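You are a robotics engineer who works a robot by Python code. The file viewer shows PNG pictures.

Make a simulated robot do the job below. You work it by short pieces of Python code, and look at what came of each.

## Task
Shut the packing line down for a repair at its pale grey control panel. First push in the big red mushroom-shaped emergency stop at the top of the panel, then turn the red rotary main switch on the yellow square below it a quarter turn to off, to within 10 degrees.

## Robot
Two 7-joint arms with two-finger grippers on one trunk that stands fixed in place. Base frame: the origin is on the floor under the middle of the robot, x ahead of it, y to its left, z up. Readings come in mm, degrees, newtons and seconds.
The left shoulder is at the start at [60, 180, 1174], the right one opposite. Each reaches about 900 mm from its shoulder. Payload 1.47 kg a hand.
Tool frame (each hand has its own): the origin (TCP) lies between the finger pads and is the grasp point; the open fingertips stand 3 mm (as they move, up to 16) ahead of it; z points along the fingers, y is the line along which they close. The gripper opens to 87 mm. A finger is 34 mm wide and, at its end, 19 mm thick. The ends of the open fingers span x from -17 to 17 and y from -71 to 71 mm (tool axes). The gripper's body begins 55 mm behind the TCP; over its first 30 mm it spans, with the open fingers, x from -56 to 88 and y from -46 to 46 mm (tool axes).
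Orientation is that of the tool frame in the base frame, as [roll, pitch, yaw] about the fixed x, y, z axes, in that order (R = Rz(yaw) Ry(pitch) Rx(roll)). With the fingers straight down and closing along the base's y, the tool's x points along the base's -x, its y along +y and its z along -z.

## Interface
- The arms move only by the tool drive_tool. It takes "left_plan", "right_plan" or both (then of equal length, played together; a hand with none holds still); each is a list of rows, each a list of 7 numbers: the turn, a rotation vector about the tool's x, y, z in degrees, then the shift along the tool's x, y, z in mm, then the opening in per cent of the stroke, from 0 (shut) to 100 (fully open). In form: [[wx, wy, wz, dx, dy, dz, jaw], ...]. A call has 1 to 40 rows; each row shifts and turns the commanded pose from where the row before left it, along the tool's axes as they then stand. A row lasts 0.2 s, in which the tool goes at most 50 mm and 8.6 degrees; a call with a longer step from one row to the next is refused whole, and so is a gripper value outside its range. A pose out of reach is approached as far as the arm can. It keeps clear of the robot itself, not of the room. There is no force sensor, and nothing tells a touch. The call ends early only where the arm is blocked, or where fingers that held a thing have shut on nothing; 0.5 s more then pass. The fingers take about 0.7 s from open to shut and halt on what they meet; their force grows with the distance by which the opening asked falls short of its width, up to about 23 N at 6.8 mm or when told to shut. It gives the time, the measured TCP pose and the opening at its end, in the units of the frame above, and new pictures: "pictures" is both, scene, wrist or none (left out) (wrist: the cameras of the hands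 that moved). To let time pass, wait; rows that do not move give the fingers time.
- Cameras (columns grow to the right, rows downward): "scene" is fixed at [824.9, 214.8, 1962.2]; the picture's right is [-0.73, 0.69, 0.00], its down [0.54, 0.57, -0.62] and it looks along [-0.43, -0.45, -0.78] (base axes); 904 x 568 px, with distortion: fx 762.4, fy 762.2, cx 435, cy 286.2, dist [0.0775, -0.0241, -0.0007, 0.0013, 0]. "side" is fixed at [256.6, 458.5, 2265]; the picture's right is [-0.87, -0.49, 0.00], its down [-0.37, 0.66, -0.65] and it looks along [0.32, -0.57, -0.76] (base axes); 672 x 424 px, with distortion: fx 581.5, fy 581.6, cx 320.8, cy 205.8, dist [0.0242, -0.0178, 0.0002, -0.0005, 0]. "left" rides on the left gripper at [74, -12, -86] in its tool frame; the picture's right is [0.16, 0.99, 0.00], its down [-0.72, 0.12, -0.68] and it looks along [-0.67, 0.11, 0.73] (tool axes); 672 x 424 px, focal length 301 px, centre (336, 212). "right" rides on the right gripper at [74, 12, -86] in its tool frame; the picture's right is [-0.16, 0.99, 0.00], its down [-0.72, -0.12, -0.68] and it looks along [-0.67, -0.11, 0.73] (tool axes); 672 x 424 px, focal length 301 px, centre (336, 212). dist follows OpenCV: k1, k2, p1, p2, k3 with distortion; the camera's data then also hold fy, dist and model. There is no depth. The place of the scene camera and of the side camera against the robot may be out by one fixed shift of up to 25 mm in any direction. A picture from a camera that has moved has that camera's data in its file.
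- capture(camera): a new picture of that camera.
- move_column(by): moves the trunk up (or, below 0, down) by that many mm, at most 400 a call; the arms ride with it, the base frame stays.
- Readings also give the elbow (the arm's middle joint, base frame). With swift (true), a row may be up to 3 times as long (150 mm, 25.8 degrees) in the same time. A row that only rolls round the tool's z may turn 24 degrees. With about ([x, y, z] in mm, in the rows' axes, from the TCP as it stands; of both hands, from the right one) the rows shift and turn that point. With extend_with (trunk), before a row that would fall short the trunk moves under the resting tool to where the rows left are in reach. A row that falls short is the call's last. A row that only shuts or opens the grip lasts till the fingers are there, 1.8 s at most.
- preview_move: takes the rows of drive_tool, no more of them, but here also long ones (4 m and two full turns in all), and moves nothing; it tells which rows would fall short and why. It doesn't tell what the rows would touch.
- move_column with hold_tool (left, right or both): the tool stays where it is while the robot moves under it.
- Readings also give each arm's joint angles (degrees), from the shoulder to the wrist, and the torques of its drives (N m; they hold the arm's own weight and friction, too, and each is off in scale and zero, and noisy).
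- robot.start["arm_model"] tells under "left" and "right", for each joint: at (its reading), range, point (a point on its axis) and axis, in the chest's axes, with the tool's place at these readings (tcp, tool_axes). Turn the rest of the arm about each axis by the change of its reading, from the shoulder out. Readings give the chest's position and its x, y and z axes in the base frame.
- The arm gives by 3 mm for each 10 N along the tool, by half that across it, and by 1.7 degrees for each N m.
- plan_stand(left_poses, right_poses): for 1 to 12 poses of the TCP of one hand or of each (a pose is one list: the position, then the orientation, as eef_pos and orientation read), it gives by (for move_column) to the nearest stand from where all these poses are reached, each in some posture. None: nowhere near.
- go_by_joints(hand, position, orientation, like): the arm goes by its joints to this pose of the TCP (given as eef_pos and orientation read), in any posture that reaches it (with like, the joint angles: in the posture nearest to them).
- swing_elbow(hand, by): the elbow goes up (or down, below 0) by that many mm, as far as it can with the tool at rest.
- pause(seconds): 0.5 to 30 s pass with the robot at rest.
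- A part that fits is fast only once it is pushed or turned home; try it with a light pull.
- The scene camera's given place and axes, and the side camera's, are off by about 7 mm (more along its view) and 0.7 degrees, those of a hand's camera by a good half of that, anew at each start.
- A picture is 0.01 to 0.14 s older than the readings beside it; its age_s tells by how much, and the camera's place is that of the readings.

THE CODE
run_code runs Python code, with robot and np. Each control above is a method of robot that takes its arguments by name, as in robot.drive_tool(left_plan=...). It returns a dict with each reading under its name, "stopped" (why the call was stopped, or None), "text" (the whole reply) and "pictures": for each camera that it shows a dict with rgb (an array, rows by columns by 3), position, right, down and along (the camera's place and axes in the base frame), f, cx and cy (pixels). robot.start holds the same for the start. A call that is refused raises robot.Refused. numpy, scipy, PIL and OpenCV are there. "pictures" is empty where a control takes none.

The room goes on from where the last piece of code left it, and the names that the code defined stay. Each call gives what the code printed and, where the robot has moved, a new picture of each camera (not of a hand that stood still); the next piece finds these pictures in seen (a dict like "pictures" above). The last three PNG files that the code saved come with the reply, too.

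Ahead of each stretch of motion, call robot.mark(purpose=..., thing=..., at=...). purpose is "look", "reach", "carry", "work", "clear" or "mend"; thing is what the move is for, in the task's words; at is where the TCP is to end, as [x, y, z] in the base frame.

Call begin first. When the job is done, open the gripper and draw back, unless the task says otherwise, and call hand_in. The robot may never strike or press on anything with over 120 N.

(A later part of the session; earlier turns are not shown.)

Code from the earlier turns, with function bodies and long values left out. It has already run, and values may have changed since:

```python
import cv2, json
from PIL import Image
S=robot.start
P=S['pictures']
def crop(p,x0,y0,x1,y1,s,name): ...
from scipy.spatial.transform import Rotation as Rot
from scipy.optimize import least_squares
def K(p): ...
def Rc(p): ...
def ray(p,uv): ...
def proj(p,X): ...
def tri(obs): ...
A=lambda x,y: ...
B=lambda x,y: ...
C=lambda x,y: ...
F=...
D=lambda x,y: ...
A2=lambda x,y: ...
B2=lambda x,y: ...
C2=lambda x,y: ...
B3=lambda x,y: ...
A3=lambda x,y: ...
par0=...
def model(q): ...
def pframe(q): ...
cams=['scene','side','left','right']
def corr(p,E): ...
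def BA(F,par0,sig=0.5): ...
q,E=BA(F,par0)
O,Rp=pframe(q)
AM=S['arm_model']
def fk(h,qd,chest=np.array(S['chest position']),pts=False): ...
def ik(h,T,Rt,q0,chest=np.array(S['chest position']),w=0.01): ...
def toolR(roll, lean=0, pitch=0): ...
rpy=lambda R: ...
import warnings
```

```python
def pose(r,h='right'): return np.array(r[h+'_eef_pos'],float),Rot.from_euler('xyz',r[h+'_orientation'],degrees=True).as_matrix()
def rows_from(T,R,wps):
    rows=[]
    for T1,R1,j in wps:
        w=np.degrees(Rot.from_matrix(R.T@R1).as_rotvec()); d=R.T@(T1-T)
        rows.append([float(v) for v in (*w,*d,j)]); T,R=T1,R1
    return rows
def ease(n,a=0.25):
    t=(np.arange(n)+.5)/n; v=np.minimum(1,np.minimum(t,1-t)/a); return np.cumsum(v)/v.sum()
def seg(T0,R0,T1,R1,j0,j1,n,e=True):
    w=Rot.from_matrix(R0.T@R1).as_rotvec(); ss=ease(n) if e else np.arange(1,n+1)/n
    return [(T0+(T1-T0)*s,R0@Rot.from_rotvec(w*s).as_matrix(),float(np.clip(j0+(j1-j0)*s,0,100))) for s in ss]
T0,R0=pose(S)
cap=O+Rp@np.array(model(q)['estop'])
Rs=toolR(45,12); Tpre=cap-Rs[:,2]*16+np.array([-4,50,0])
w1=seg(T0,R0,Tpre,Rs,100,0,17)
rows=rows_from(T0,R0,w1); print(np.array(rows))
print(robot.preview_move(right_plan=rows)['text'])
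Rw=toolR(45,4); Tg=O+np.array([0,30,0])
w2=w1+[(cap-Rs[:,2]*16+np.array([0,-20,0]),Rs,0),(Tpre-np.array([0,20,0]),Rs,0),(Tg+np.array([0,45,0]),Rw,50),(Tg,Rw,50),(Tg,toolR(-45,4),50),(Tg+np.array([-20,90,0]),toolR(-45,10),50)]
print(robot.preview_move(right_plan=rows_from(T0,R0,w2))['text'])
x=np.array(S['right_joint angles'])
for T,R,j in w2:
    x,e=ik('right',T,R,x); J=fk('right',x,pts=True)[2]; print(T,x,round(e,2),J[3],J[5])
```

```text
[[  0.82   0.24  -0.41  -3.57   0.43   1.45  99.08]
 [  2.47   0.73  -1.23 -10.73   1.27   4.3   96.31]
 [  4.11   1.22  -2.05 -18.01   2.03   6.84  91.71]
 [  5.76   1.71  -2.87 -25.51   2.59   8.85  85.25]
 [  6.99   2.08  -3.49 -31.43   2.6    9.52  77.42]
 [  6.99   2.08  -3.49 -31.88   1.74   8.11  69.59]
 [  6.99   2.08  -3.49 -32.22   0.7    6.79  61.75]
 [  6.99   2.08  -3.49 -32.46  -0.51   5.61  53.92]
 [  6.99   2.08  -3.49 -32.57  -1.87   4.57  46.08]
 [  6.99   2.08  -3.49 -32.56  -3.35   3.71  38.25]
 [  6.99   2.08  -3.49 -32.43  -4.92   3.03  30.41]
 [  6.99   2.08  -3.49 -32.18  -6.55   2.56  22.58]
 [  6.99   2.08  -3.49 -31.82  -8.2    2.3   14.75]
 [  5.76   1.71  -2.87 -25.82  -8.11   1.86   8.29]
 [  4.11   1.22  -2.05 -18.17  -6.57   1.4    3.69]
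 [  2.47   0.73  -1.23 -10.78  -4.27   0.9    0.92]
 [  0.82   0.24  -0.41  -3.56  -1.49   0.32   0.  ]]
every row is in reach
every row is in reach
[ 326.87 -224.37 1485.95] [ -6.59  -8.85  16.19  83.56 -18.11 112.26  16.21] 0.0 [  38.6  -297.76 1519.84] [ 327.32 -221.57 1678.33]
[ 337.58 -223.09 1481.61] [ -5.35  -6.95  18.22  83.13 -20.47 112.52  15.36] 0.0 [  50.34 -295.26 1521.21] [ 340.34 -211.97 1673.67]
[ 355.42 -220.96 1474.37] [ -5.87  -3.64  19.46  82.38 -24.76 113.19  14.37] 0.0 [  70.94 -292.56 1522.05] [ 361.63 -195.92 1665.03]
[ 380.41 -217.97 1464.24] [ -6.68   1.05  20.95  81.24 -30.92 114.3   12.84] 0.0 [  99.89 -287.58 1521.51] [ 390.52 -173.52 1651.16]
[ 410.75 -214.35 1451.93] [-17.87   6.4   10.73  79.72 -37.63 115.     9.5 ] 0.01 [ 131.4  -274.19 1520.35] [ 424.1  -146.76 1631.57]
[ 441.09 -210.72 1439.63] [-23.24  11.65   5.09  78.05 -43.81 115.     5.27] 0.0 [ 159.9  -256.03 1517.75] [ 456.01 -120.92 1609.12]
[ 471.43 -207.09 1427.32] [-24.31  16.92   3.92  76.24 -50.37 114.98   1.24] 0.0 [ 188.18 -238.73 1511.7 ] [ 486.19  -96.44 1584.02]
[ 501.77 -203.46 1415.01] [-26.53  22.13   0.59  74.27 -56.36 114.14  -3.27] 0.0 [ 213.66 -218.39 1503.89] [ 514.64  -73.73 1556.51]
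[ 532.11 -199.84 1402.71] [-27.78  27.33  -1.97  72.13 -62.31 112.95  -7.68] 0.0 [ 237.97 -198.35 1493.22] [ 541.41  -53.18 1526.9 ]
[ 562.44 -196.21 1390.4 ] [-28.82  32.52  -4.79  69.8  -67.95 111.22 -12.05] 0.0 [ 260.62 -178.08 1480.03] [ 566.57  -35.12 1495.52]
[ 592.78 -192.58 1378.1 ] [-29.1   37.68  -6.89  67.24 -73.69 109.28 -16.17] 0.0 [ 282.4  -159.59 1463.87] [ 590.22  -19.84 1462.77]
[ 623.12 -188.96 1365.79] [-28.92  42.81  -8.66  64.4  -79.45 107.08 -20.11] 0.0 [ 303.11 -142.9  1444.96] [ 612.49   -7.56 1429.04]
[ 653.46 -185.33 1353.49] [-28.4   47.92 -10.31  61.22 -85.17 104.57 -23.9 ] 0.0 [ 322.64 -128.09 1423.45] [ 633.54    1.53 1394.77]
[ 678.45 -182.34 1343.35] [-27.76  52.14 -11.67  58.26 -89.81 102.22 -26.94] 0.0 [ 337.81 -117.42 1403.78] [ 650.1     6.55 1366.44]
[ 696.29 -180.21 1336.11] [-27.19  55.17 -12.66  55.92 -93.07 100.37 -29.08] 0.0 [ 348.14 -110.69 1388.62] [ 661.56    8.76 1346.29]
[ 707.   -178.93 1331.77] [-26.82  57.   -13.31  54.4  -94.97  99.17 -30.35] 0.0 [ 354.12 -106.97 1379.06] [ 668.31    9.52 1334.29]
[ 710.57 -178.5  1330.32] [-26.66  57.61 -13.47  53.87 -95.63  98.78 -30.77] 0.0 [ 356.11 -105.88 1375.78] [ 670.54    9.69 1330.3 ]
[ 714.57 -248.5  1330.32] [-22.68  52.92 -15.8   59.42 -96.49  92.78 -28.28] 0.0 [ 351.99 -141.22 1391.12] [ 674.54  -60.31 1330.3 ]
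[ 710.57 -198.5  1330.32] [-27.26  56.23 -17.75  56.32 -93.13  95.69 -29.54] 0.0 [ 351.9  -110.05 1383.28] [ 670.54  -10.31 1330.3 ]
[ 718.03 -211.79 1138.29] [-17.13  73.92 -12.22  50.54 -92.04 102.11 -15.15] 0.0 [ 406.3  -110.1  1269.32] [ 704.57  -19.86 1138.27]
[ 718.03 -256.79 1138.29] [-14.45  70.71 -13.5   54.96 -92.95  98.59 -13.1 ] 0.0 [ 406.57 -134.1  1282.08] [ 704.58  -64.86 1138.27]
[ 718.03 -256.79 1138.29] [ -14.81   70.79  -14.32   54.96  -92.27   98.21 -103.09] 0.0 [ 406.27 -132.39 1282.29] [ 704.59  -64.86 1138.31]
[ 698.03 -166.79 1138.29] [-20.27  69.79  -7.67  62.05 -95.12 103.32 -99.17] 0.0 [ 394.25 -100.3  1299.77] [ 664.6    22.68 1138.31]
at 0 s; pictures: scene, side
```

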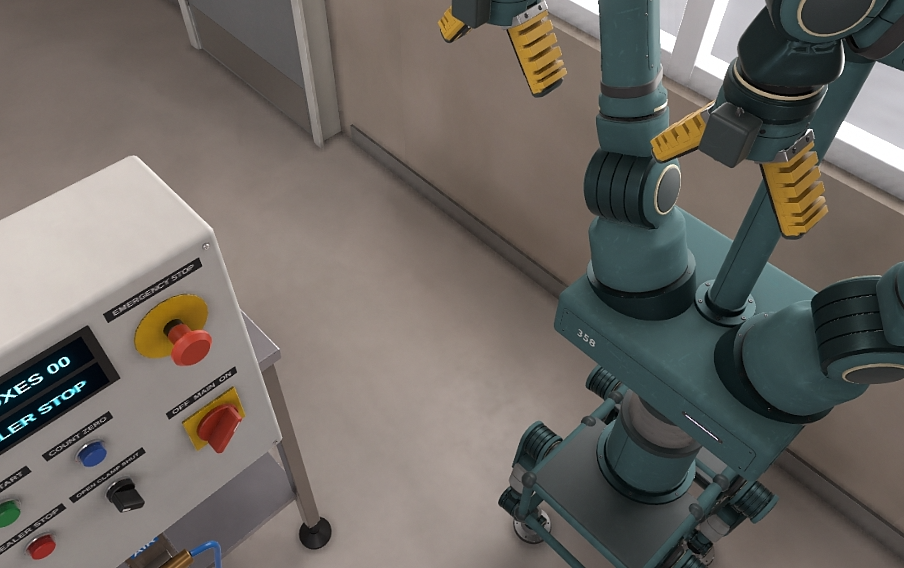

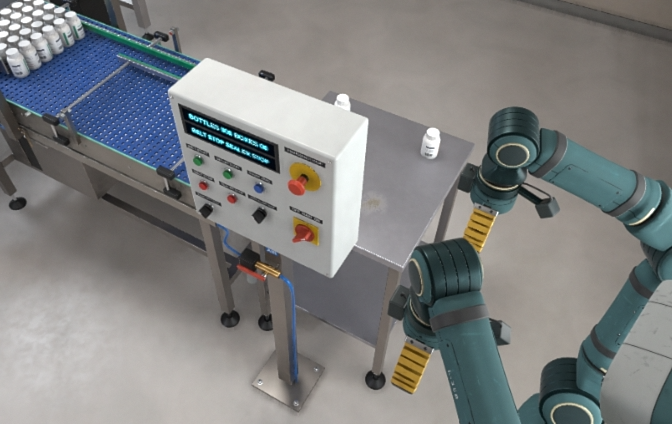

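```python
Rs=toolR(45,10); Tpre=cap-Rs[:,2]*16+np.array([-2,50,0])
w1=seg(T0,R0,Tpre,Rs,100,0,17); ss=ease(17); w1b=[]
for (T,R,j),s in zip(w1,ss):
    ax=np.cross(R[:,2],[1,0,0]); ax/=np.linalg.norm(ax)
    w1b.append((T,Rot.from_rotvec(ax*np.radians(6*np.sin(np.pi*s))).as_matrix()@R,j))
rows=rows_from(T0,R0,w1b)
pv=robot.preview_move(right_plan=rows)['text']; print(pv, max(np.linalg.norm(r[:3]) for r in rows))
if 'every row' in pv:
    robot.mark(purpose='reach',thing='red mushroom-shaped emergency stop',at=[float(v) for v in Tpre])
    r1=robot.drive_tool(right_plan=rows,pictures='both'); print(r1['text']); print(Tpre,rpy(Rs))
```

```text
every row is in reach 8.399865197379432
time_s: 3.9
left_eef_pos: [318.7, 44.5, 1493.9]
left_orientation: [179.9, 0.0, -180.0]
left_width: 86.6
left_joint angles: [-45.5, 5.2, 4.5, 78.1, -14.1, 111.7, 46.6]
left_joint torques: [-2.21, -5.27, 2.12, -6.26, 0.07, -0.01, -0.05]
left_elbow: [107.0, 252.8, 1530.8]
right_eef_pos: [713.5, -179.2, 1331.4]
right_orientation: [-90.5, -44.9, -169.9]
right_width: 0.0
right_joint angles: [-26.2, 59.5, -13.9, 49.7, -94.8, 100.1, -32.8]
right_joint torques: [-9.18, -15.69, -0.53, -9.06, -1.29, 0.17, 0.06]
right_elbow: [361.3, -103.3, 1364.4]
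right joints allow a turn about the tool's z of: [200.0, -140.0]
trunk travel left (down, up): [-173.0, 57.0]
chest position: [30.1, -0.3, 1173.5]
chest axes: [[1.0, 0.0, -0.0001], [0.0, 1.0, -0.0001], [0.0001, 0.0001, 1.0]]
[ 713.12 -178.39 1330.32] [-90.0, -44.99999999999999, -170.0]
at 4 s; pictures: scene, right, side
```

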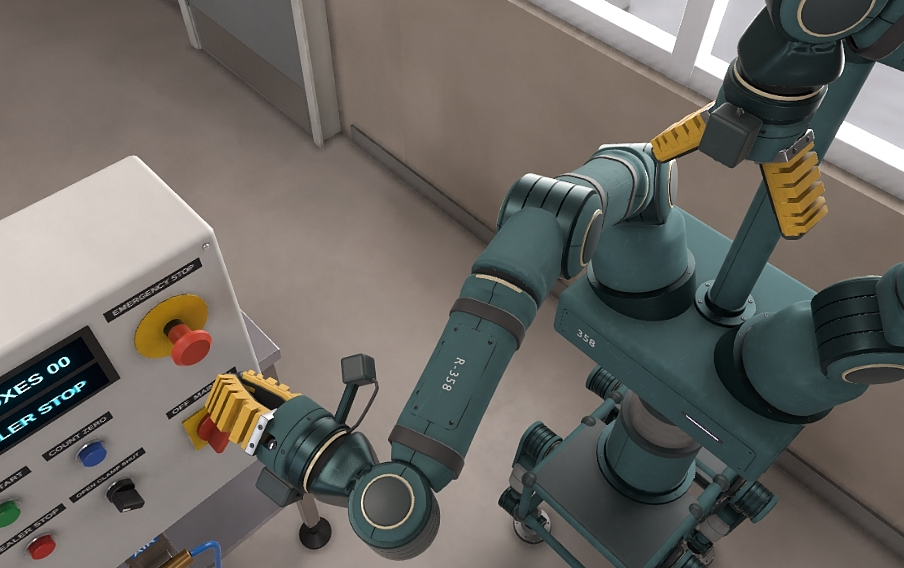

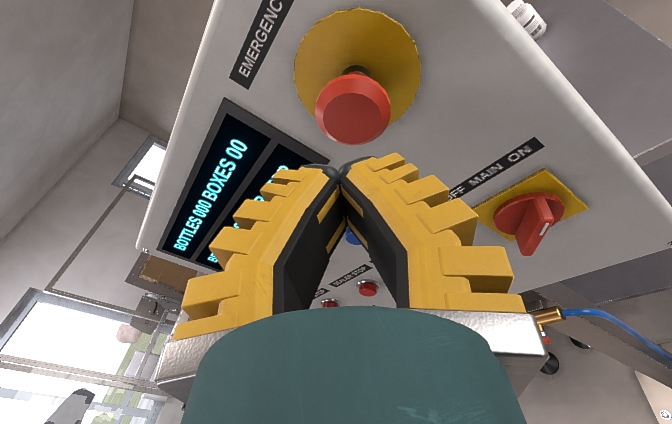

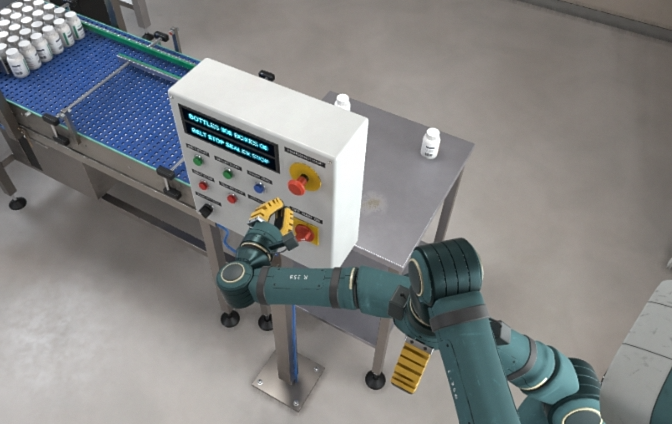

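```python
P1=dict(seen)
for k in P1: P1[k]['name']=k
crop(P1['right'],200,0,440,200,5,'a.png')
crop(P1['right'],440,120,620,290,6,'b.png')
crop(P1['scene'],130,290,310,470,6,'c.png')
print(proj(corr(P1['right'],E),[cap,O]))
```

```text
[[339.29 120.66]
 [519.02 212.27]]
at 4 s; pictures: a.png, b.png, c.png
```

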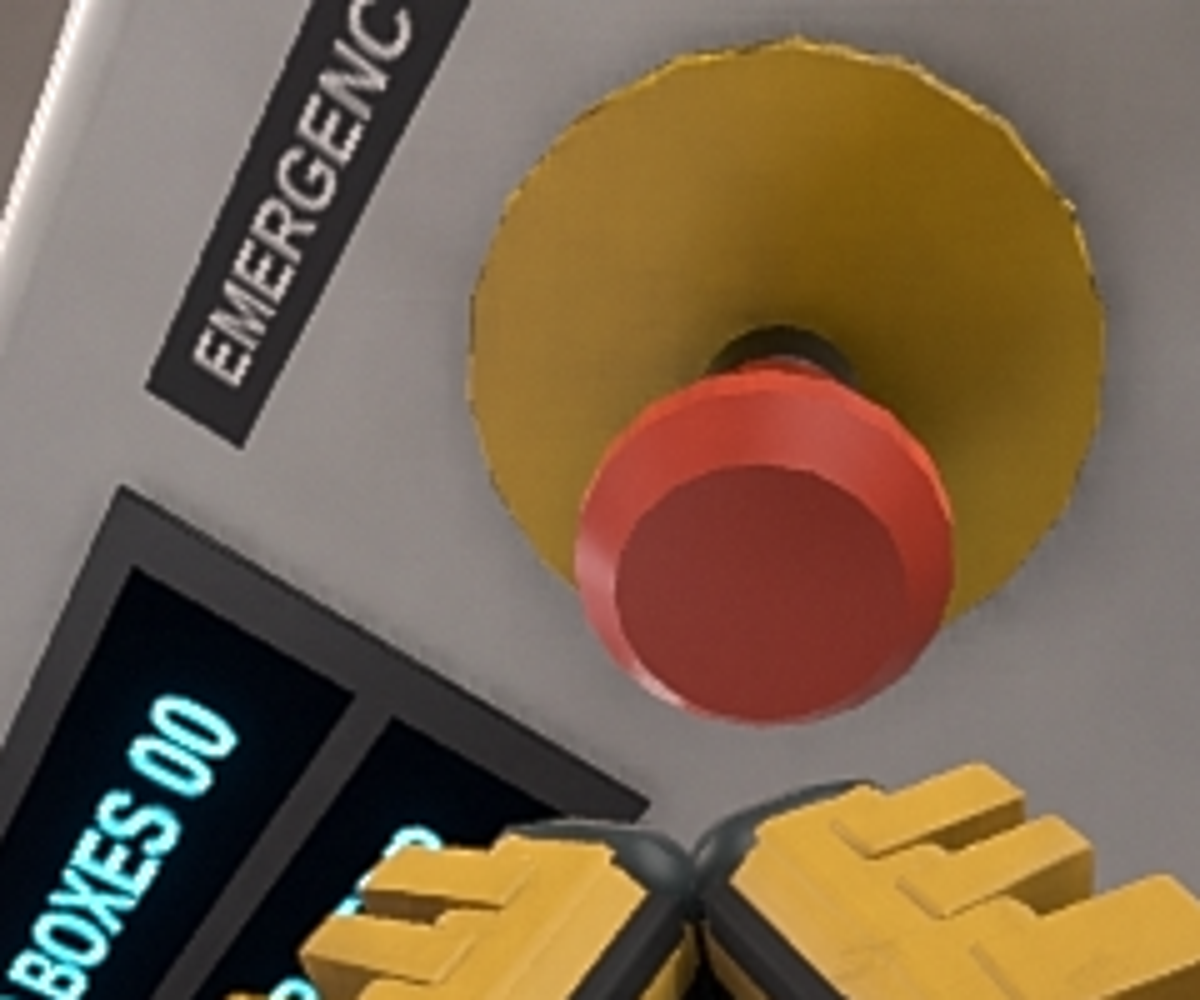

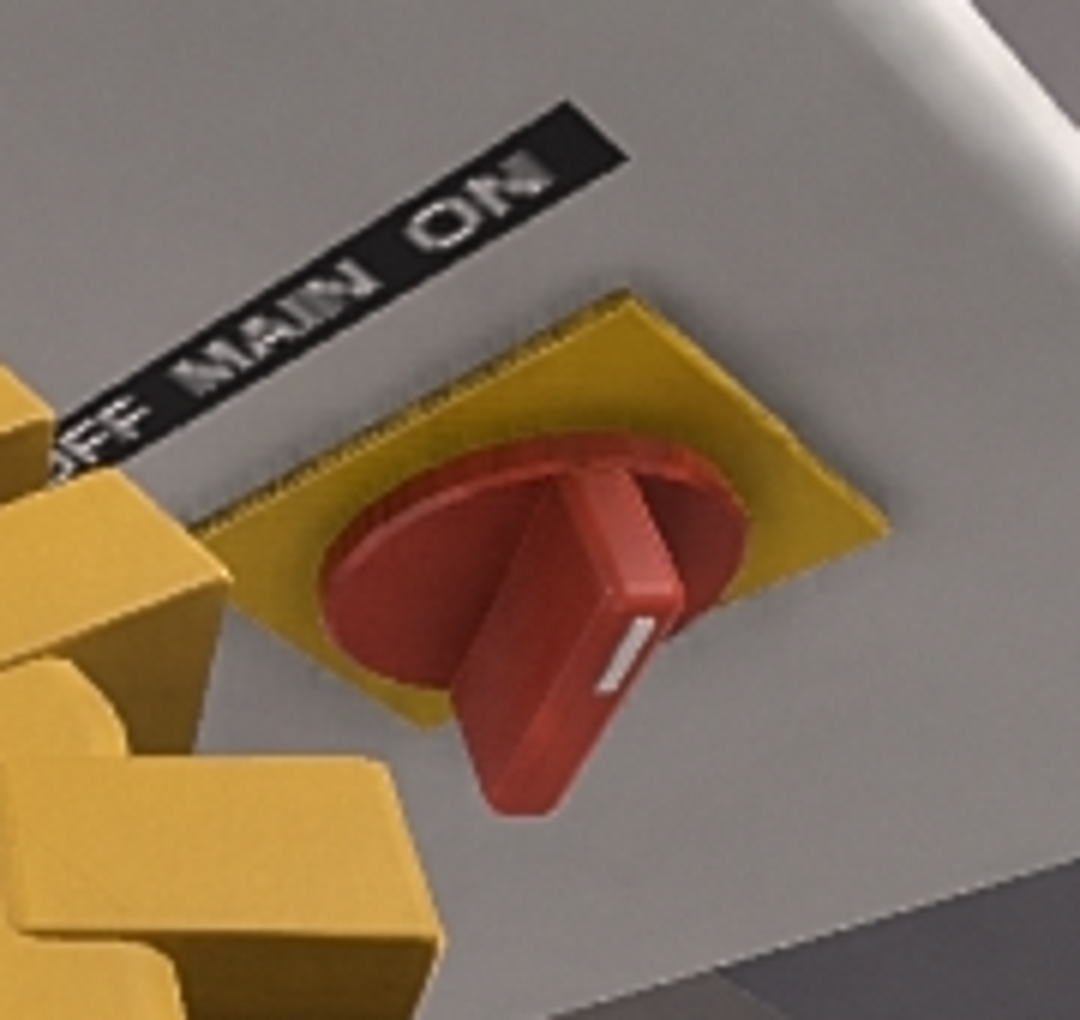

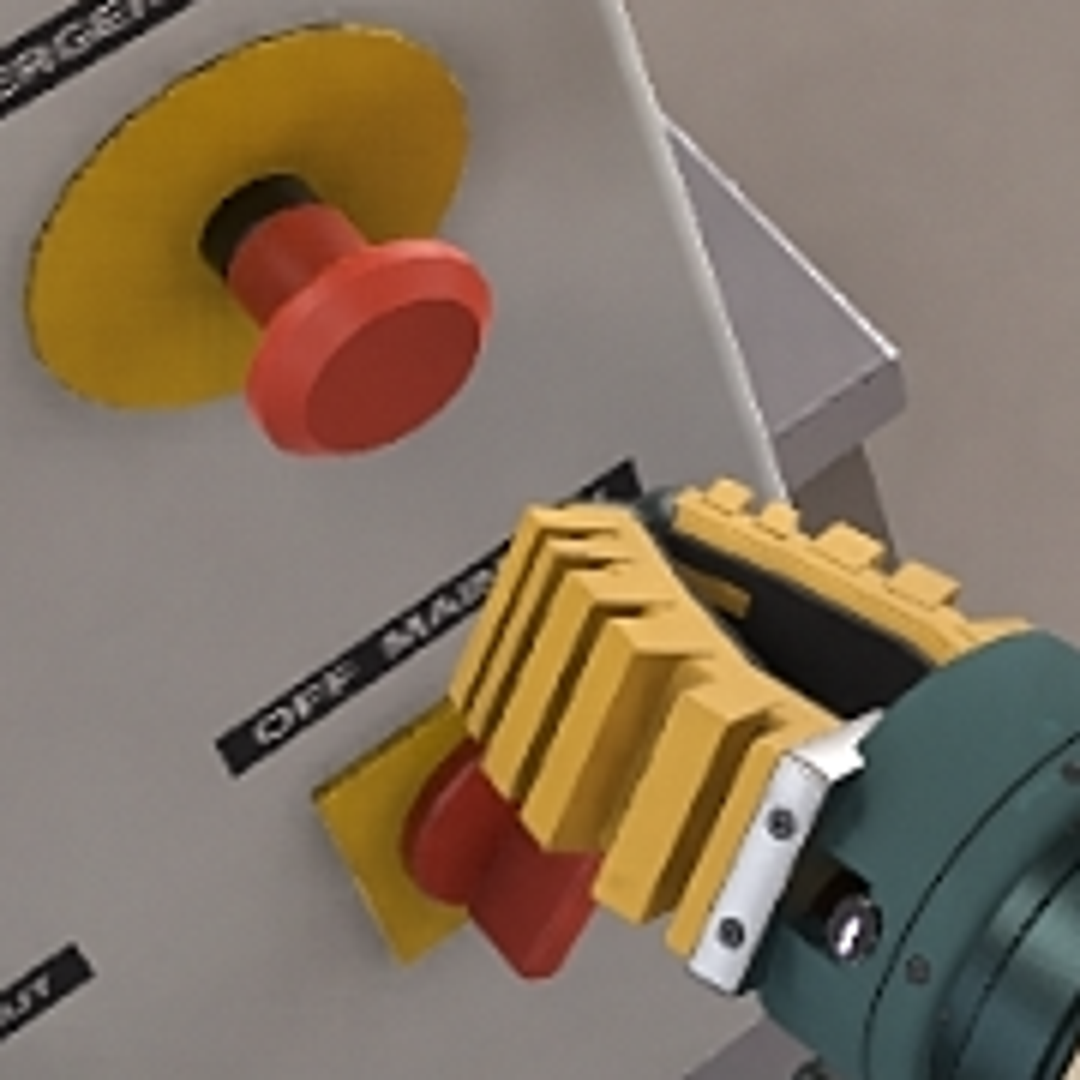

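```python
G=lambda x,y:(P1['right'],np.array([200+x/5-.5,y/5-.5]))
H=lambda x,y:(P1['right'],np.array([440+x/6-.5,120+y/6-.5]))
F['estop'].append(G(761,600));F['labTL'].append(G(143,389));F['labBL'].append(G(242,451));F['dispTR'].append(G(118,487));F['dispBR'].append(G(651,805))
F['l2TR'].append(H(567,98));F['l2BR']=[H(632,158),A(629,611)];F['sqTR'].append(H(631,304));F['sqBR'].append(H(890,533));F['sqBL'].append(H(427,732))
F['markA'].append(H(646,618));F['markB'].append(H(607,692));F['hTop'].append(H(648,600));F['hBot'].append(H(522,814))
F['dispTL'].append((P1['right'],np.array([155.5,248.5])))
q,E=BA(F,q)
O,Rp=pframe(q); cap=O+Rp@np.array(model(q)['estop']); print(O,cap)
T1,R1=pose(r1)
def overlay(p,X,box,s,name,col=(0,255,0)):
    x0,y0,x1,y1=box
    im=np.array(Image.fromarray(p['rgb']).crop(box).resize(((x1-x0)*s,(y1-y0)*s),Image.BICUBIC))
    for i,u in enumerate(proj(corr(p,E),X)):
        c=(int((u[0]+.5-x0)*s),int((u[1]+.5-y0)*s)); cv2.circle(im,c,3,col,-1); cv2.putText(im,str(i),(c[0]+4,c[1]),0,.5,col,1)
    Image.fromarray(im).save(name)
X=[T1+R1@np.array(v) for v in[(0,0,0),(17,0,0),(-17,0,0),(17,0,16),(-17,0,16),(0,0,16),(0,0,-55),(0,0,-192)]]+[cap]
overlay(P1['right'],X,(240,70,440,280),5,'a.png')
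overlay(P1['scene'],X,(150,310,450,560),4,'b.png')
overlay(P1['side'],X,(210,160,330,300),8,'c.png')
```

```text
{'X': (717.2, 2.9), 'Y': (-292.2, 1.8), 'Z': (1137.0, 1.9), 'yaw': (0.0, 0.2), 'sq': (34.5, 0.3), 'sqn': (2.7, 0.7), 'ev': (190.4, 1.6), 'en': (42.9, 0.6), 'lw': (49.9, 0.4), 'lv1': (257.7, 2.0), 'lv0': (244.1, 1.9), 'l2w': (45.2, 0.4), 'l2v': (67.7, 1.0), 'su': (59.9, 0.6), 'sv1': (266.4, 2.0), 'sv0': (-141.1, 2.2), 'su0': (-351.5, 2.8), 'du1': (-65.4, 0.5), 'du0': (-335.0, 2.5), 'dv1': (255.9, 2.0), 'dv0': (166.1, 1.5), 'dn': (1.2, 0.4), 'ha': (45.6, 0.6), 'hn': (34.0, 0.7), 'ma': (23.0, 0.5), 'mb': (8.1, 0.5), 'hr': (25.6, 0.4), 'bu': (-125.4, 1.0), 'bv': (90.8, 2.3), 'bn': (10.4, 1.5), 'ru': (-215.8, 1.7), 'rv': (0.9, 2.6), 'czu0': (-159.9, 1.2), 'czu1': (-89.9, 0.8), 'czv': (130.0, 1.4), 'ocu0': (-167.3, 1.3), 'ocu1': (-82.6, 0.8), 'ocv': (40.0, 1.2)}
{'scene': array([ -0.41,   1.66, -10.08,   0.02,  -0.04,  -0.  ]), 'side': array([ 3.06,  0.66,  6.51,  0.06, -0.13,  0.49]), 'left': array([-1.39,  0.16, -0.39,  0.02,  0.43, -0.31]), 'right': array([-3.19, -3.12, -0.26, -0.16,  0.12, -0.26]), 'shift': array([  2.61,  -2.56, -11.12])}
rms 0.536327161183697 1.9545247689288483
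[ 717.17 -292.2  1137.03] [ 717.15 -249.26 1327.45]
at 4 s; pictures: a.png, b.png, c.png
```

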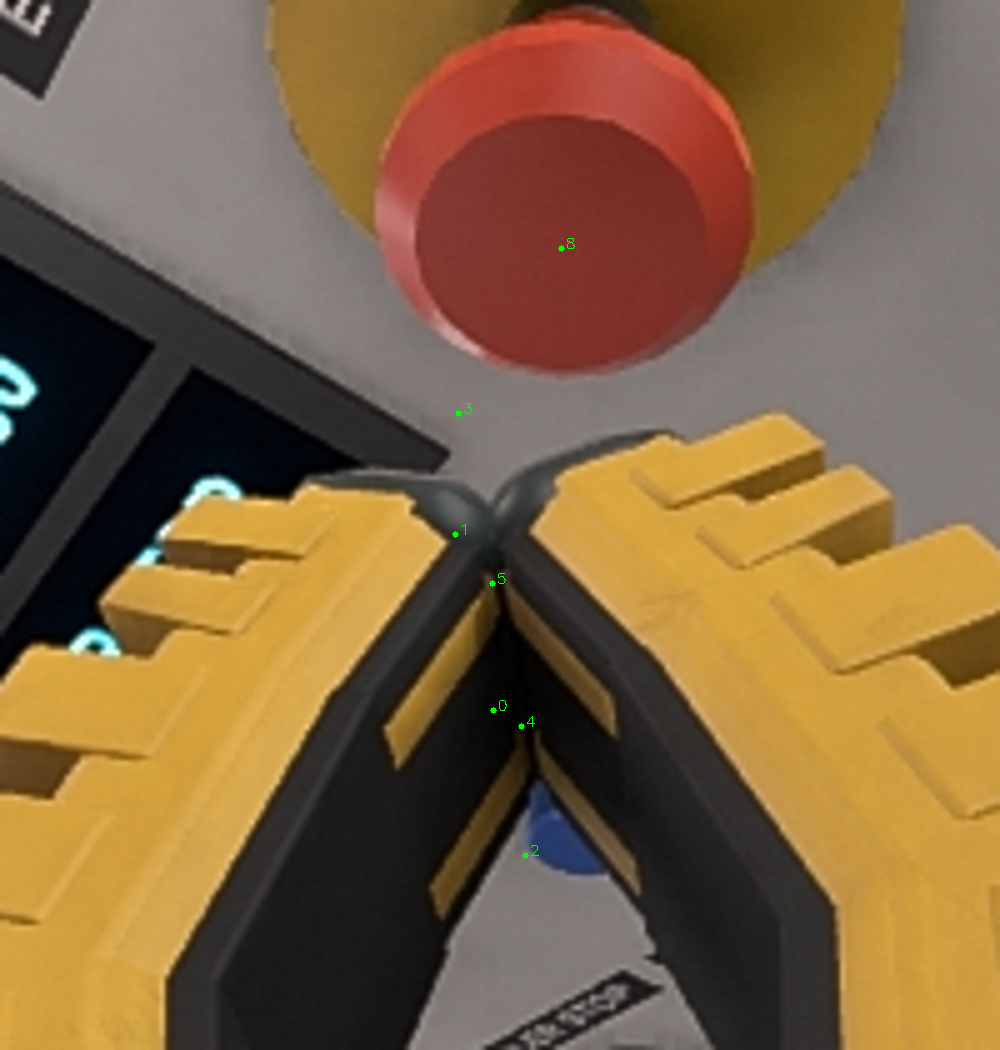

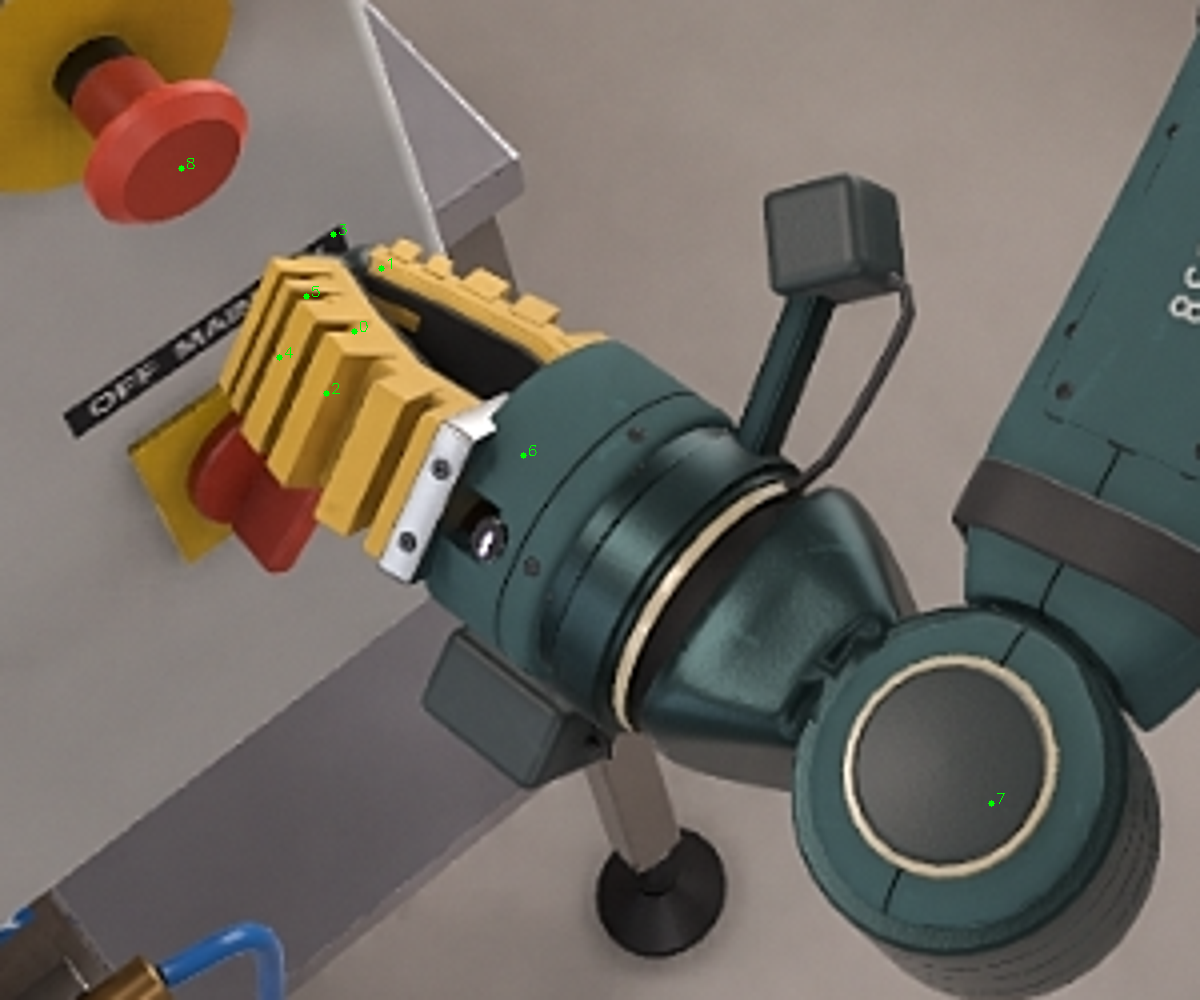

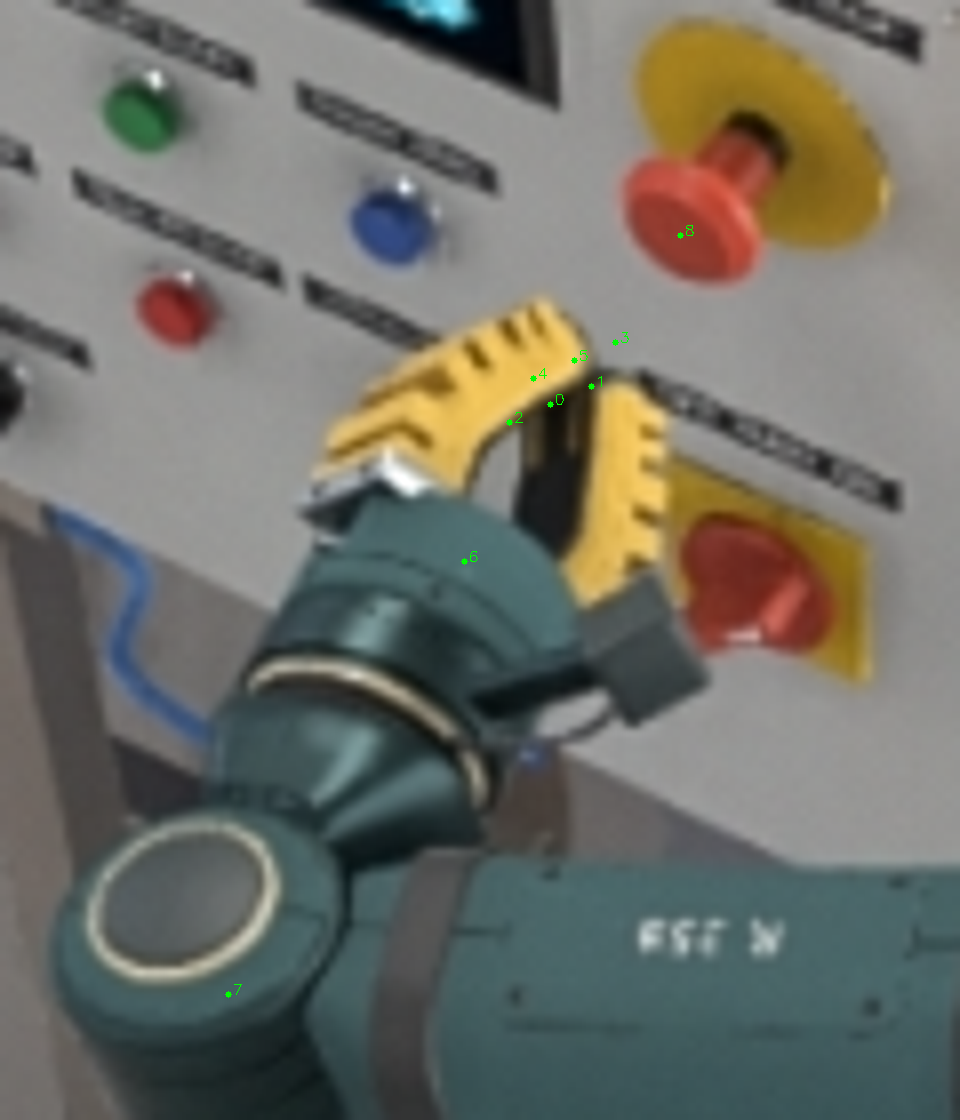

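```python
Tc=np.array([715.3,-237.0,1328.0])   # TCP at first touch
Tn=Tc+[0,6,0]; Tp=Tc+[0,-19,0]
wa=[(Tpre+(Tn-Tpre)*s,Rs,0) for s in(.14,.4,.66,.87,1)]
wb=[(Tn+(Tp-Tn)*s,Rs,0) for s in(.2,.38,.55,.7,.84,.94,1)]
rows=rows_from(Tpre,Rs,wa+wb); print(np.array(rows))
robot.mark(purpose='work',thing='red mushroom-shaped emergency stop',at=[float(v) for v in Tp])
r2=robot.drive_tool(right_plan=rows,pictures='both'); print(r2['text'],Tp)
P2=r2['pictures']
for k in P2: P2[k]['name']=k
crop(P2['scene'],110,270,290,450,6,'a.png'); crop(P2['right'],200,30,480,280,4,'b.png'); crop(P2['side'],250,140,340,230,10,'c.png')
```

```text
[[ 0.    0.    0.    0.46  0.92  7.31  0.  ]
 [ 0.    0.    0.    0.86  1.71 13.57  0.  ]
 [ 0.    0.    0.    0.86  1.71 13.57  0.  ]
 [ 0.    0.    0.    0.69  1.38 10.96  0.  ]
 [ 0.    0.    0.    0.43  0.86  6.78  0.  ]
 [ 0.    0.    0.    0.61  0.61  4.92  0.  ]
 [ 0.    0.    0.    0.55  0.55  4.43  0.  ]
 [ 0.    0.    0.    0.52  0.52  4.19  0.  ]
 [ 0.    0.    0.    0.46  0.46  3.69  0.  ]
 [ 0.    0.    0.    0.43  0.43  3.45  0.  ]
 [ 0.    0.    0.    0.31  0.31  2.46  0.  ]
 [ 0.    0.    0.    0.18  0.18  1.48  0.  ]]
time_s: 6.4
left_eef_pos: [319.1, 47.7, 1494.9]
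left_orientation: [-179.8, -0.1, -180.0]
left_width: 86.6
left_joint angles: [-45.5, 5.2, 4.5, 78.1, -14.1, 111.7, 46.6]
left_joint torques: [-2.2, -5.56, 2.31, -6.25, 0.0, -0.03, 0.01]
left_elbow: [107.0, 252.8, 1530.8]
right_eef_pos: [714.1, -239.5, 1328.7]
right_orientation: [-90.2, -45.4, -170.0]
right_width: 0.0
right_joint angles: [-22.6, 54.6, -15.7, 56.7, -95.4, 94.8, -29.7]
right_joint torques: [7.92, -20.28, -9.74, -9.78, -1.38, 0.72, 0.08]
right_elbow: [355.6, -138.7, 1387.0]
right joints allow a turn about the tool's z of: [200.0, -140.0]
trunk travel left (down, up): [-173.0, 57.0]
chest position: [30.3, 2.3, 1174.2]
chest axes: [[1.0, 0.0, 0.0003], [0.0, 1.0, -0.0032], [-0.0003, 0.0032, 1.0]] [ 715.3 -256.  1328. ]
Traceback (most recent call last):
  File "code10", line 11, in <module>
    crop(P2['scene'],110,270,290,450,6,'a.png'); crop(P2['right'],200,30,480,280,4,'b.png'); crop(P2['side'],250,140,340,230,10,'c.png')
                                                                                                  ~~^^^^^^^^
KeyError: 'side'
at 6 s; pictures: scene, right, left, side, a.png, b.png
```

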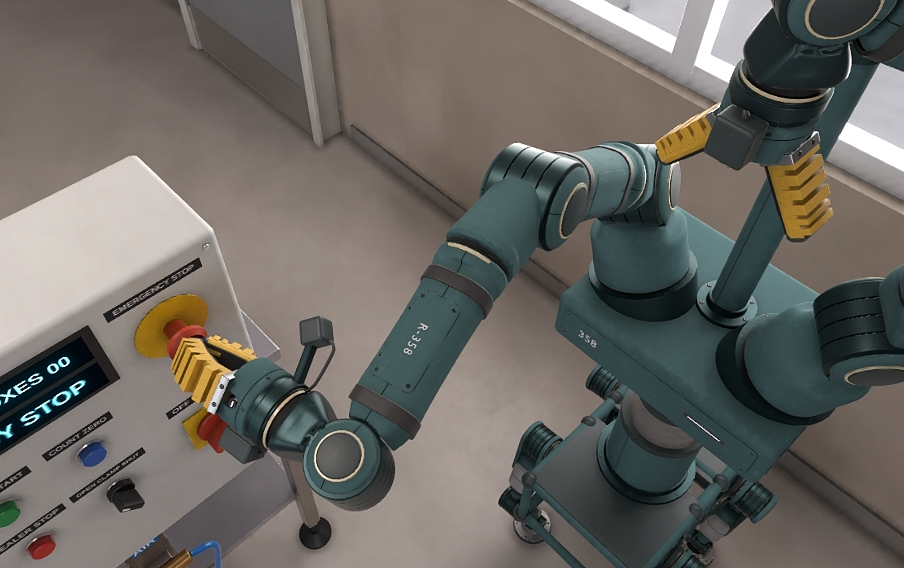

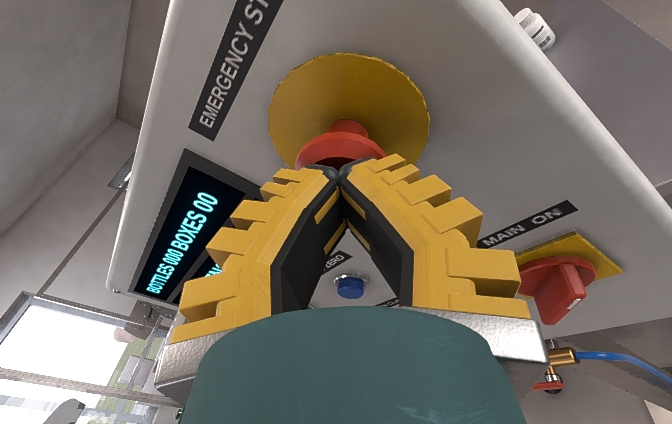

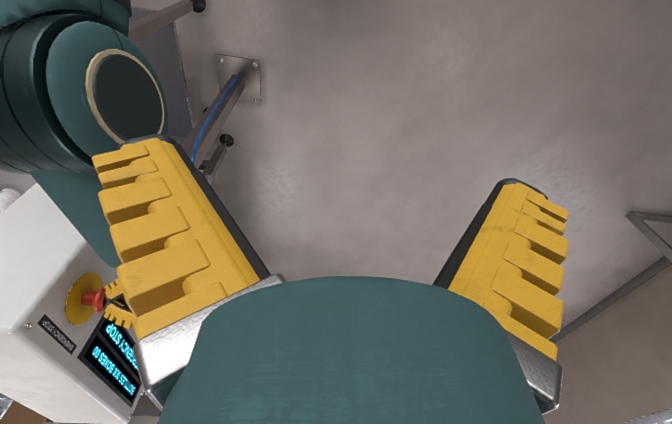

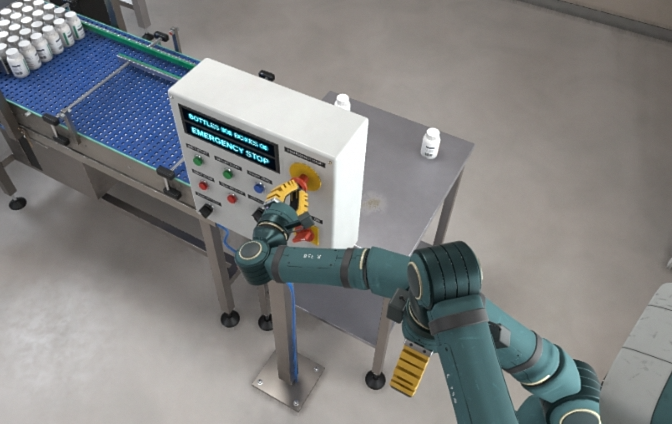

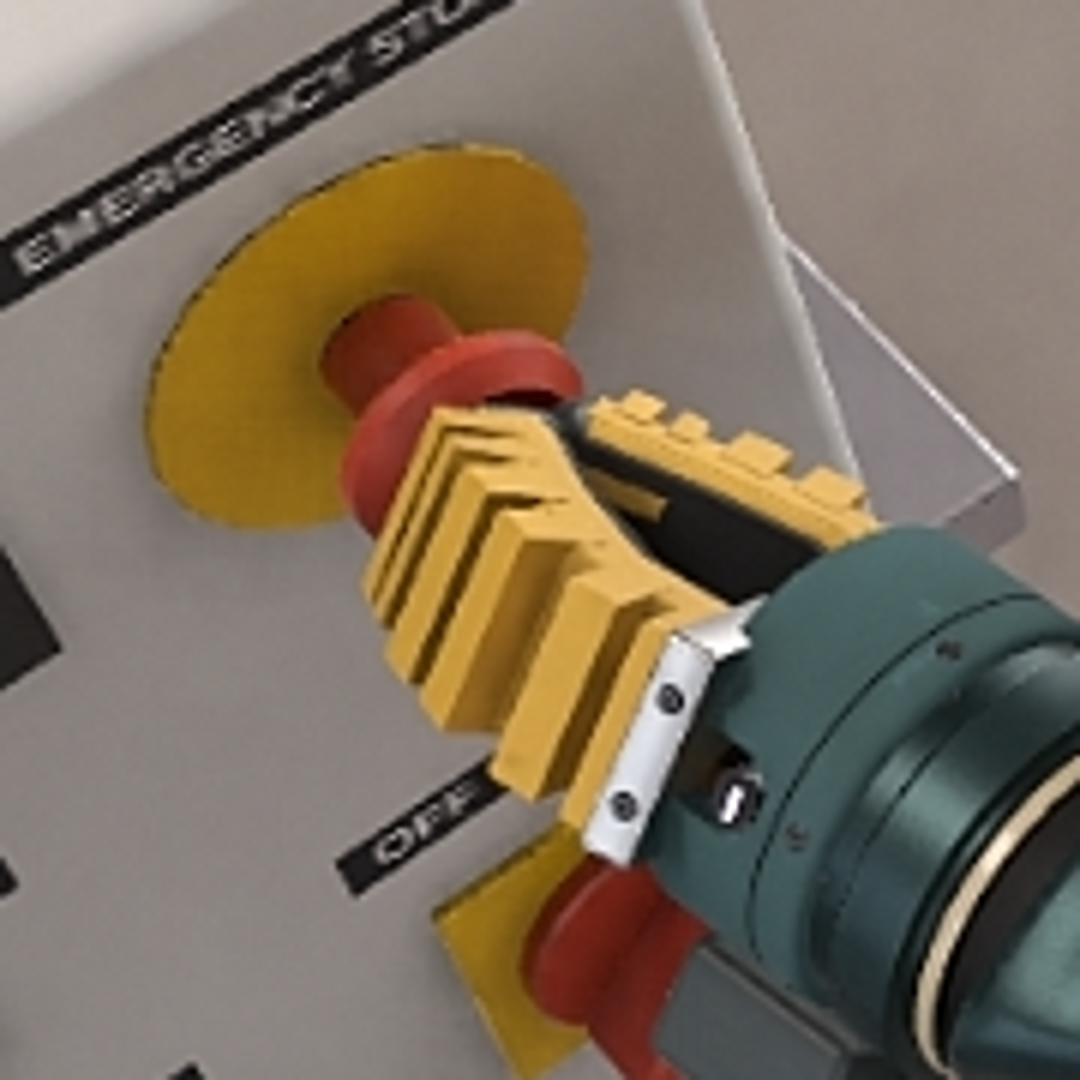

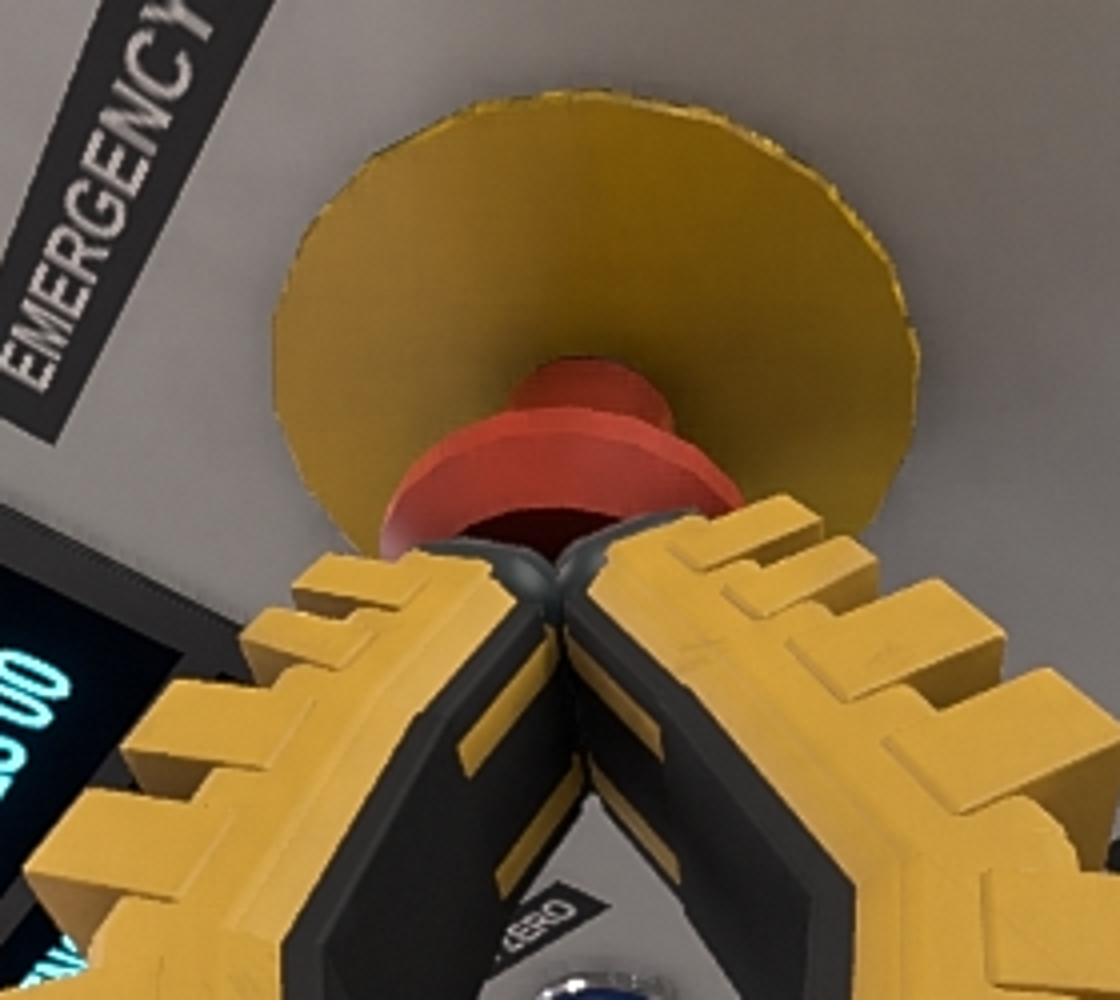

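```python
Rw=toolR(45,1); Tpre2=np.array([O[0]-.5,-222,O[2]])
def bez(Ps,ss):
    t=np.linspace(0,1,400)[:,None]; c=(1-t)**3*Ps[0]+3*(1-t)**2*t*Ps[1]+3*(1-t)*t**2*Ps[2]+t**3*Ps[3]
    L=np.r_[0,np.cumsum(np.linalg.norm(np.diff(c,axis=0),axis=1))]; L/=L[-1]
    return [np.array([np.interp(s,L,c[:,i]) for i in range(3)]) for s in ss]
Ta=Tp+[0,24,0]
v=np.array([16,22,28,32,32,30,24,17,10,5.]); ss=np.cumsum(v)/v.sum()
pts=bez([Ta,Ta+[0,40,0],Tpre2+[0,25,5],Tpre2],ss)
wps=[(Tp+[0,10,0],Rs,0),(Ta,Rs,0)]+[(p,toolR(45,10-9*s),float(min(45,max(0,(s-.08)*70)))) for p,s in zip(pts,ss)]
rows=rows_from(Tp,Rs,wps); print(np.array([np.r_[w[0],w[2]] for w in wps]))
pv=robot.preview_move(right_plan=rows)['text']; print(pv)
if 'every row' in pv:
    robot.mark(purpose='reach',thing='red rotary main switch',at=[float(v) for v in Tpre2])
    r3=robot.drive_tool(right_plan=rows); print(r3['text']); print(Tpre2,rpy(Rw))
```

```text
[[ 715.3  -246.   1328.      0.  ]
 [ 715.3  -232.   1328.      0.  ]
 [ 715.36 -219.39 1320.46    0.  ]
 [ 715.49 -210.77 1301.43    6.71]
 [ 715.69 -205.45 1275.27   15.79]
 [ 715.91 -202.9  1244.86   26.16]
 [ 716.13 -202.84 1214.34   36.53]
 [ 716.33 -204.92 1185.79   45.  ]
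 [ 716.49 -208.56 1163.2    45.  ]
 [ 716.6  -213.18 1147.67   45.  ]
 [ 716.65 -218.   1139.49   45.  ]
 [ 716.67 -222.   1137.03   45.  ]]
every row is in reach
time_s: 9.3
left_eef_pos: [319.2, 42.4, 1493.8]
left_orientation: [-180.0, 0.0, 179.9]
left_width: 86.6
left_joint angles: [-45.5, 5.1, 4.5, 78.3, -14.1, 111.6, 46.6]
left_joint torques: [-2.18, -5.5, 2.46, -6.32, 0.02, -0.07, -0.02]
left_elbow: [105.8, 256.0, 1530.2]
right_eef_pos: [714.1, -222.8, 1139.0]
right_orientation: [-90.1, -44.9, -178.8]
right_width: 41.1
right_joint angles: [-17.0, 74.4, -14.8, 49.1, -89.1, 102.5, -15.7]
right_joint torques: [-9.97, -16.83, -1.12, -8.33, -1.19, 0.53, 0.0]
right_elbow: [407.4, -111.9, 1264.0]
right joints allow a turn about the tool's z of: [180.0, -150.0]
trunk travel left (down, up): [-173.0, 57.0]
chest position: [28.3, -0.3, 1175.3]
chest axes: [[1.0, 0.0, 0.0001], [0.0, 1.0, 0.0], [-0.0001, 0.0, 1.0]]
[ 716.67 -222.   1137.03] [-90.00000000000003, -45.0, -178.99999999999997]
at 9 s; pictures: scene, right, left, side
```

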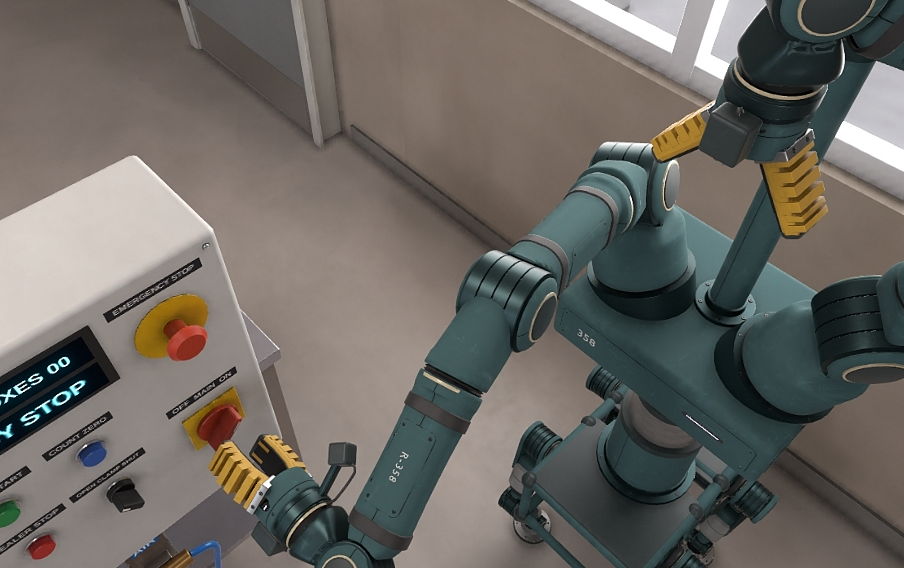

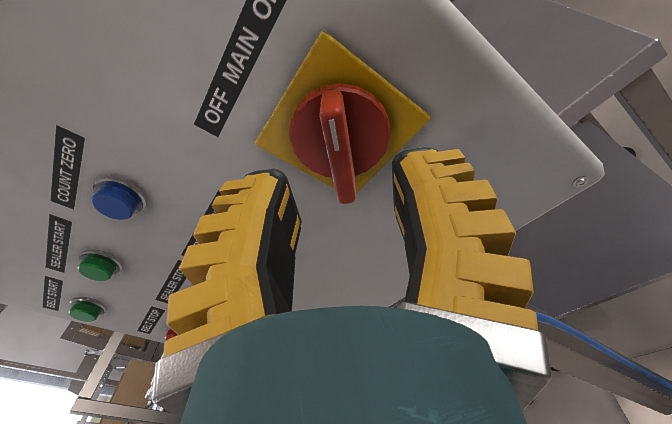

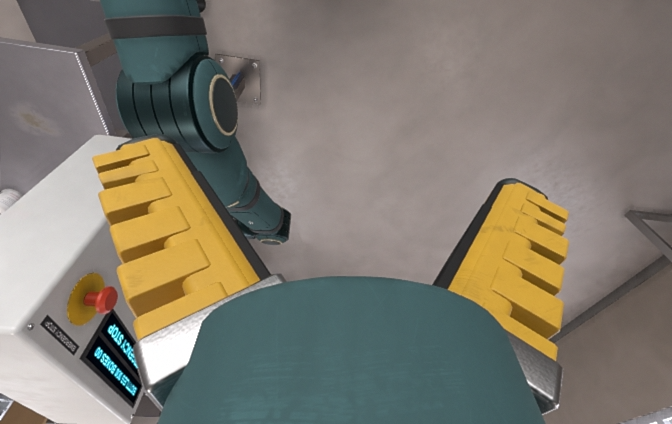

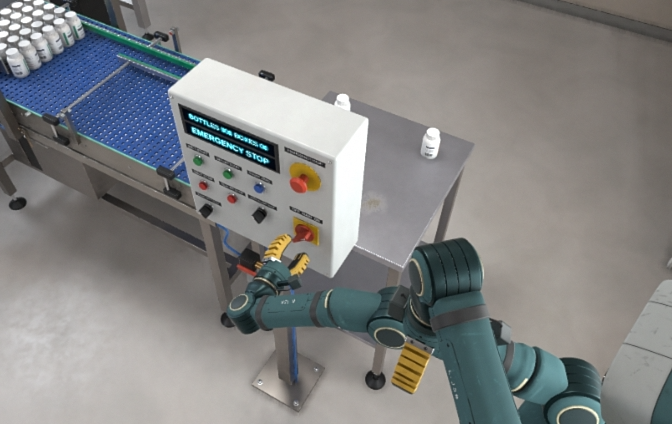

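```python
P3=dict(seen)
for k in P3: P3[k]['name']=k
T3,R3=pose(r3)
print(R3.T@(P3['right']['position']-T3), R1.T@(P1['right']['position']-T1), R0.T@(P['right']['position']-T0), Rw.T@(P3['right']['position']-Tpre2),Rs.T@(P1['right']['position']-Tpre))
M=model(q); ks=['sqTL','sqTR','sqBR','sqBL','markA','markB','hTop','hBot','l2TL','l2BL']
overlay(P3['right'],[O+Rp@np.array(M[k]) for k in ks],(180,20,450,260),4,'a.png')
crop(P3['right'],280,70,410,220,8,'b.png')
crop(P3['scene'],170,375,330,535,7,'c.png')
```

```text
[ 73.48  12.95 -87.28] [ 75.31  14.83 -87.73] [ 74.65  11.9  -87.63] [ 76.89  13.57 -86.33] [ 75.99  13.37 -86.89]
at 9 s; pictures: a.png, b.png, c.png
```

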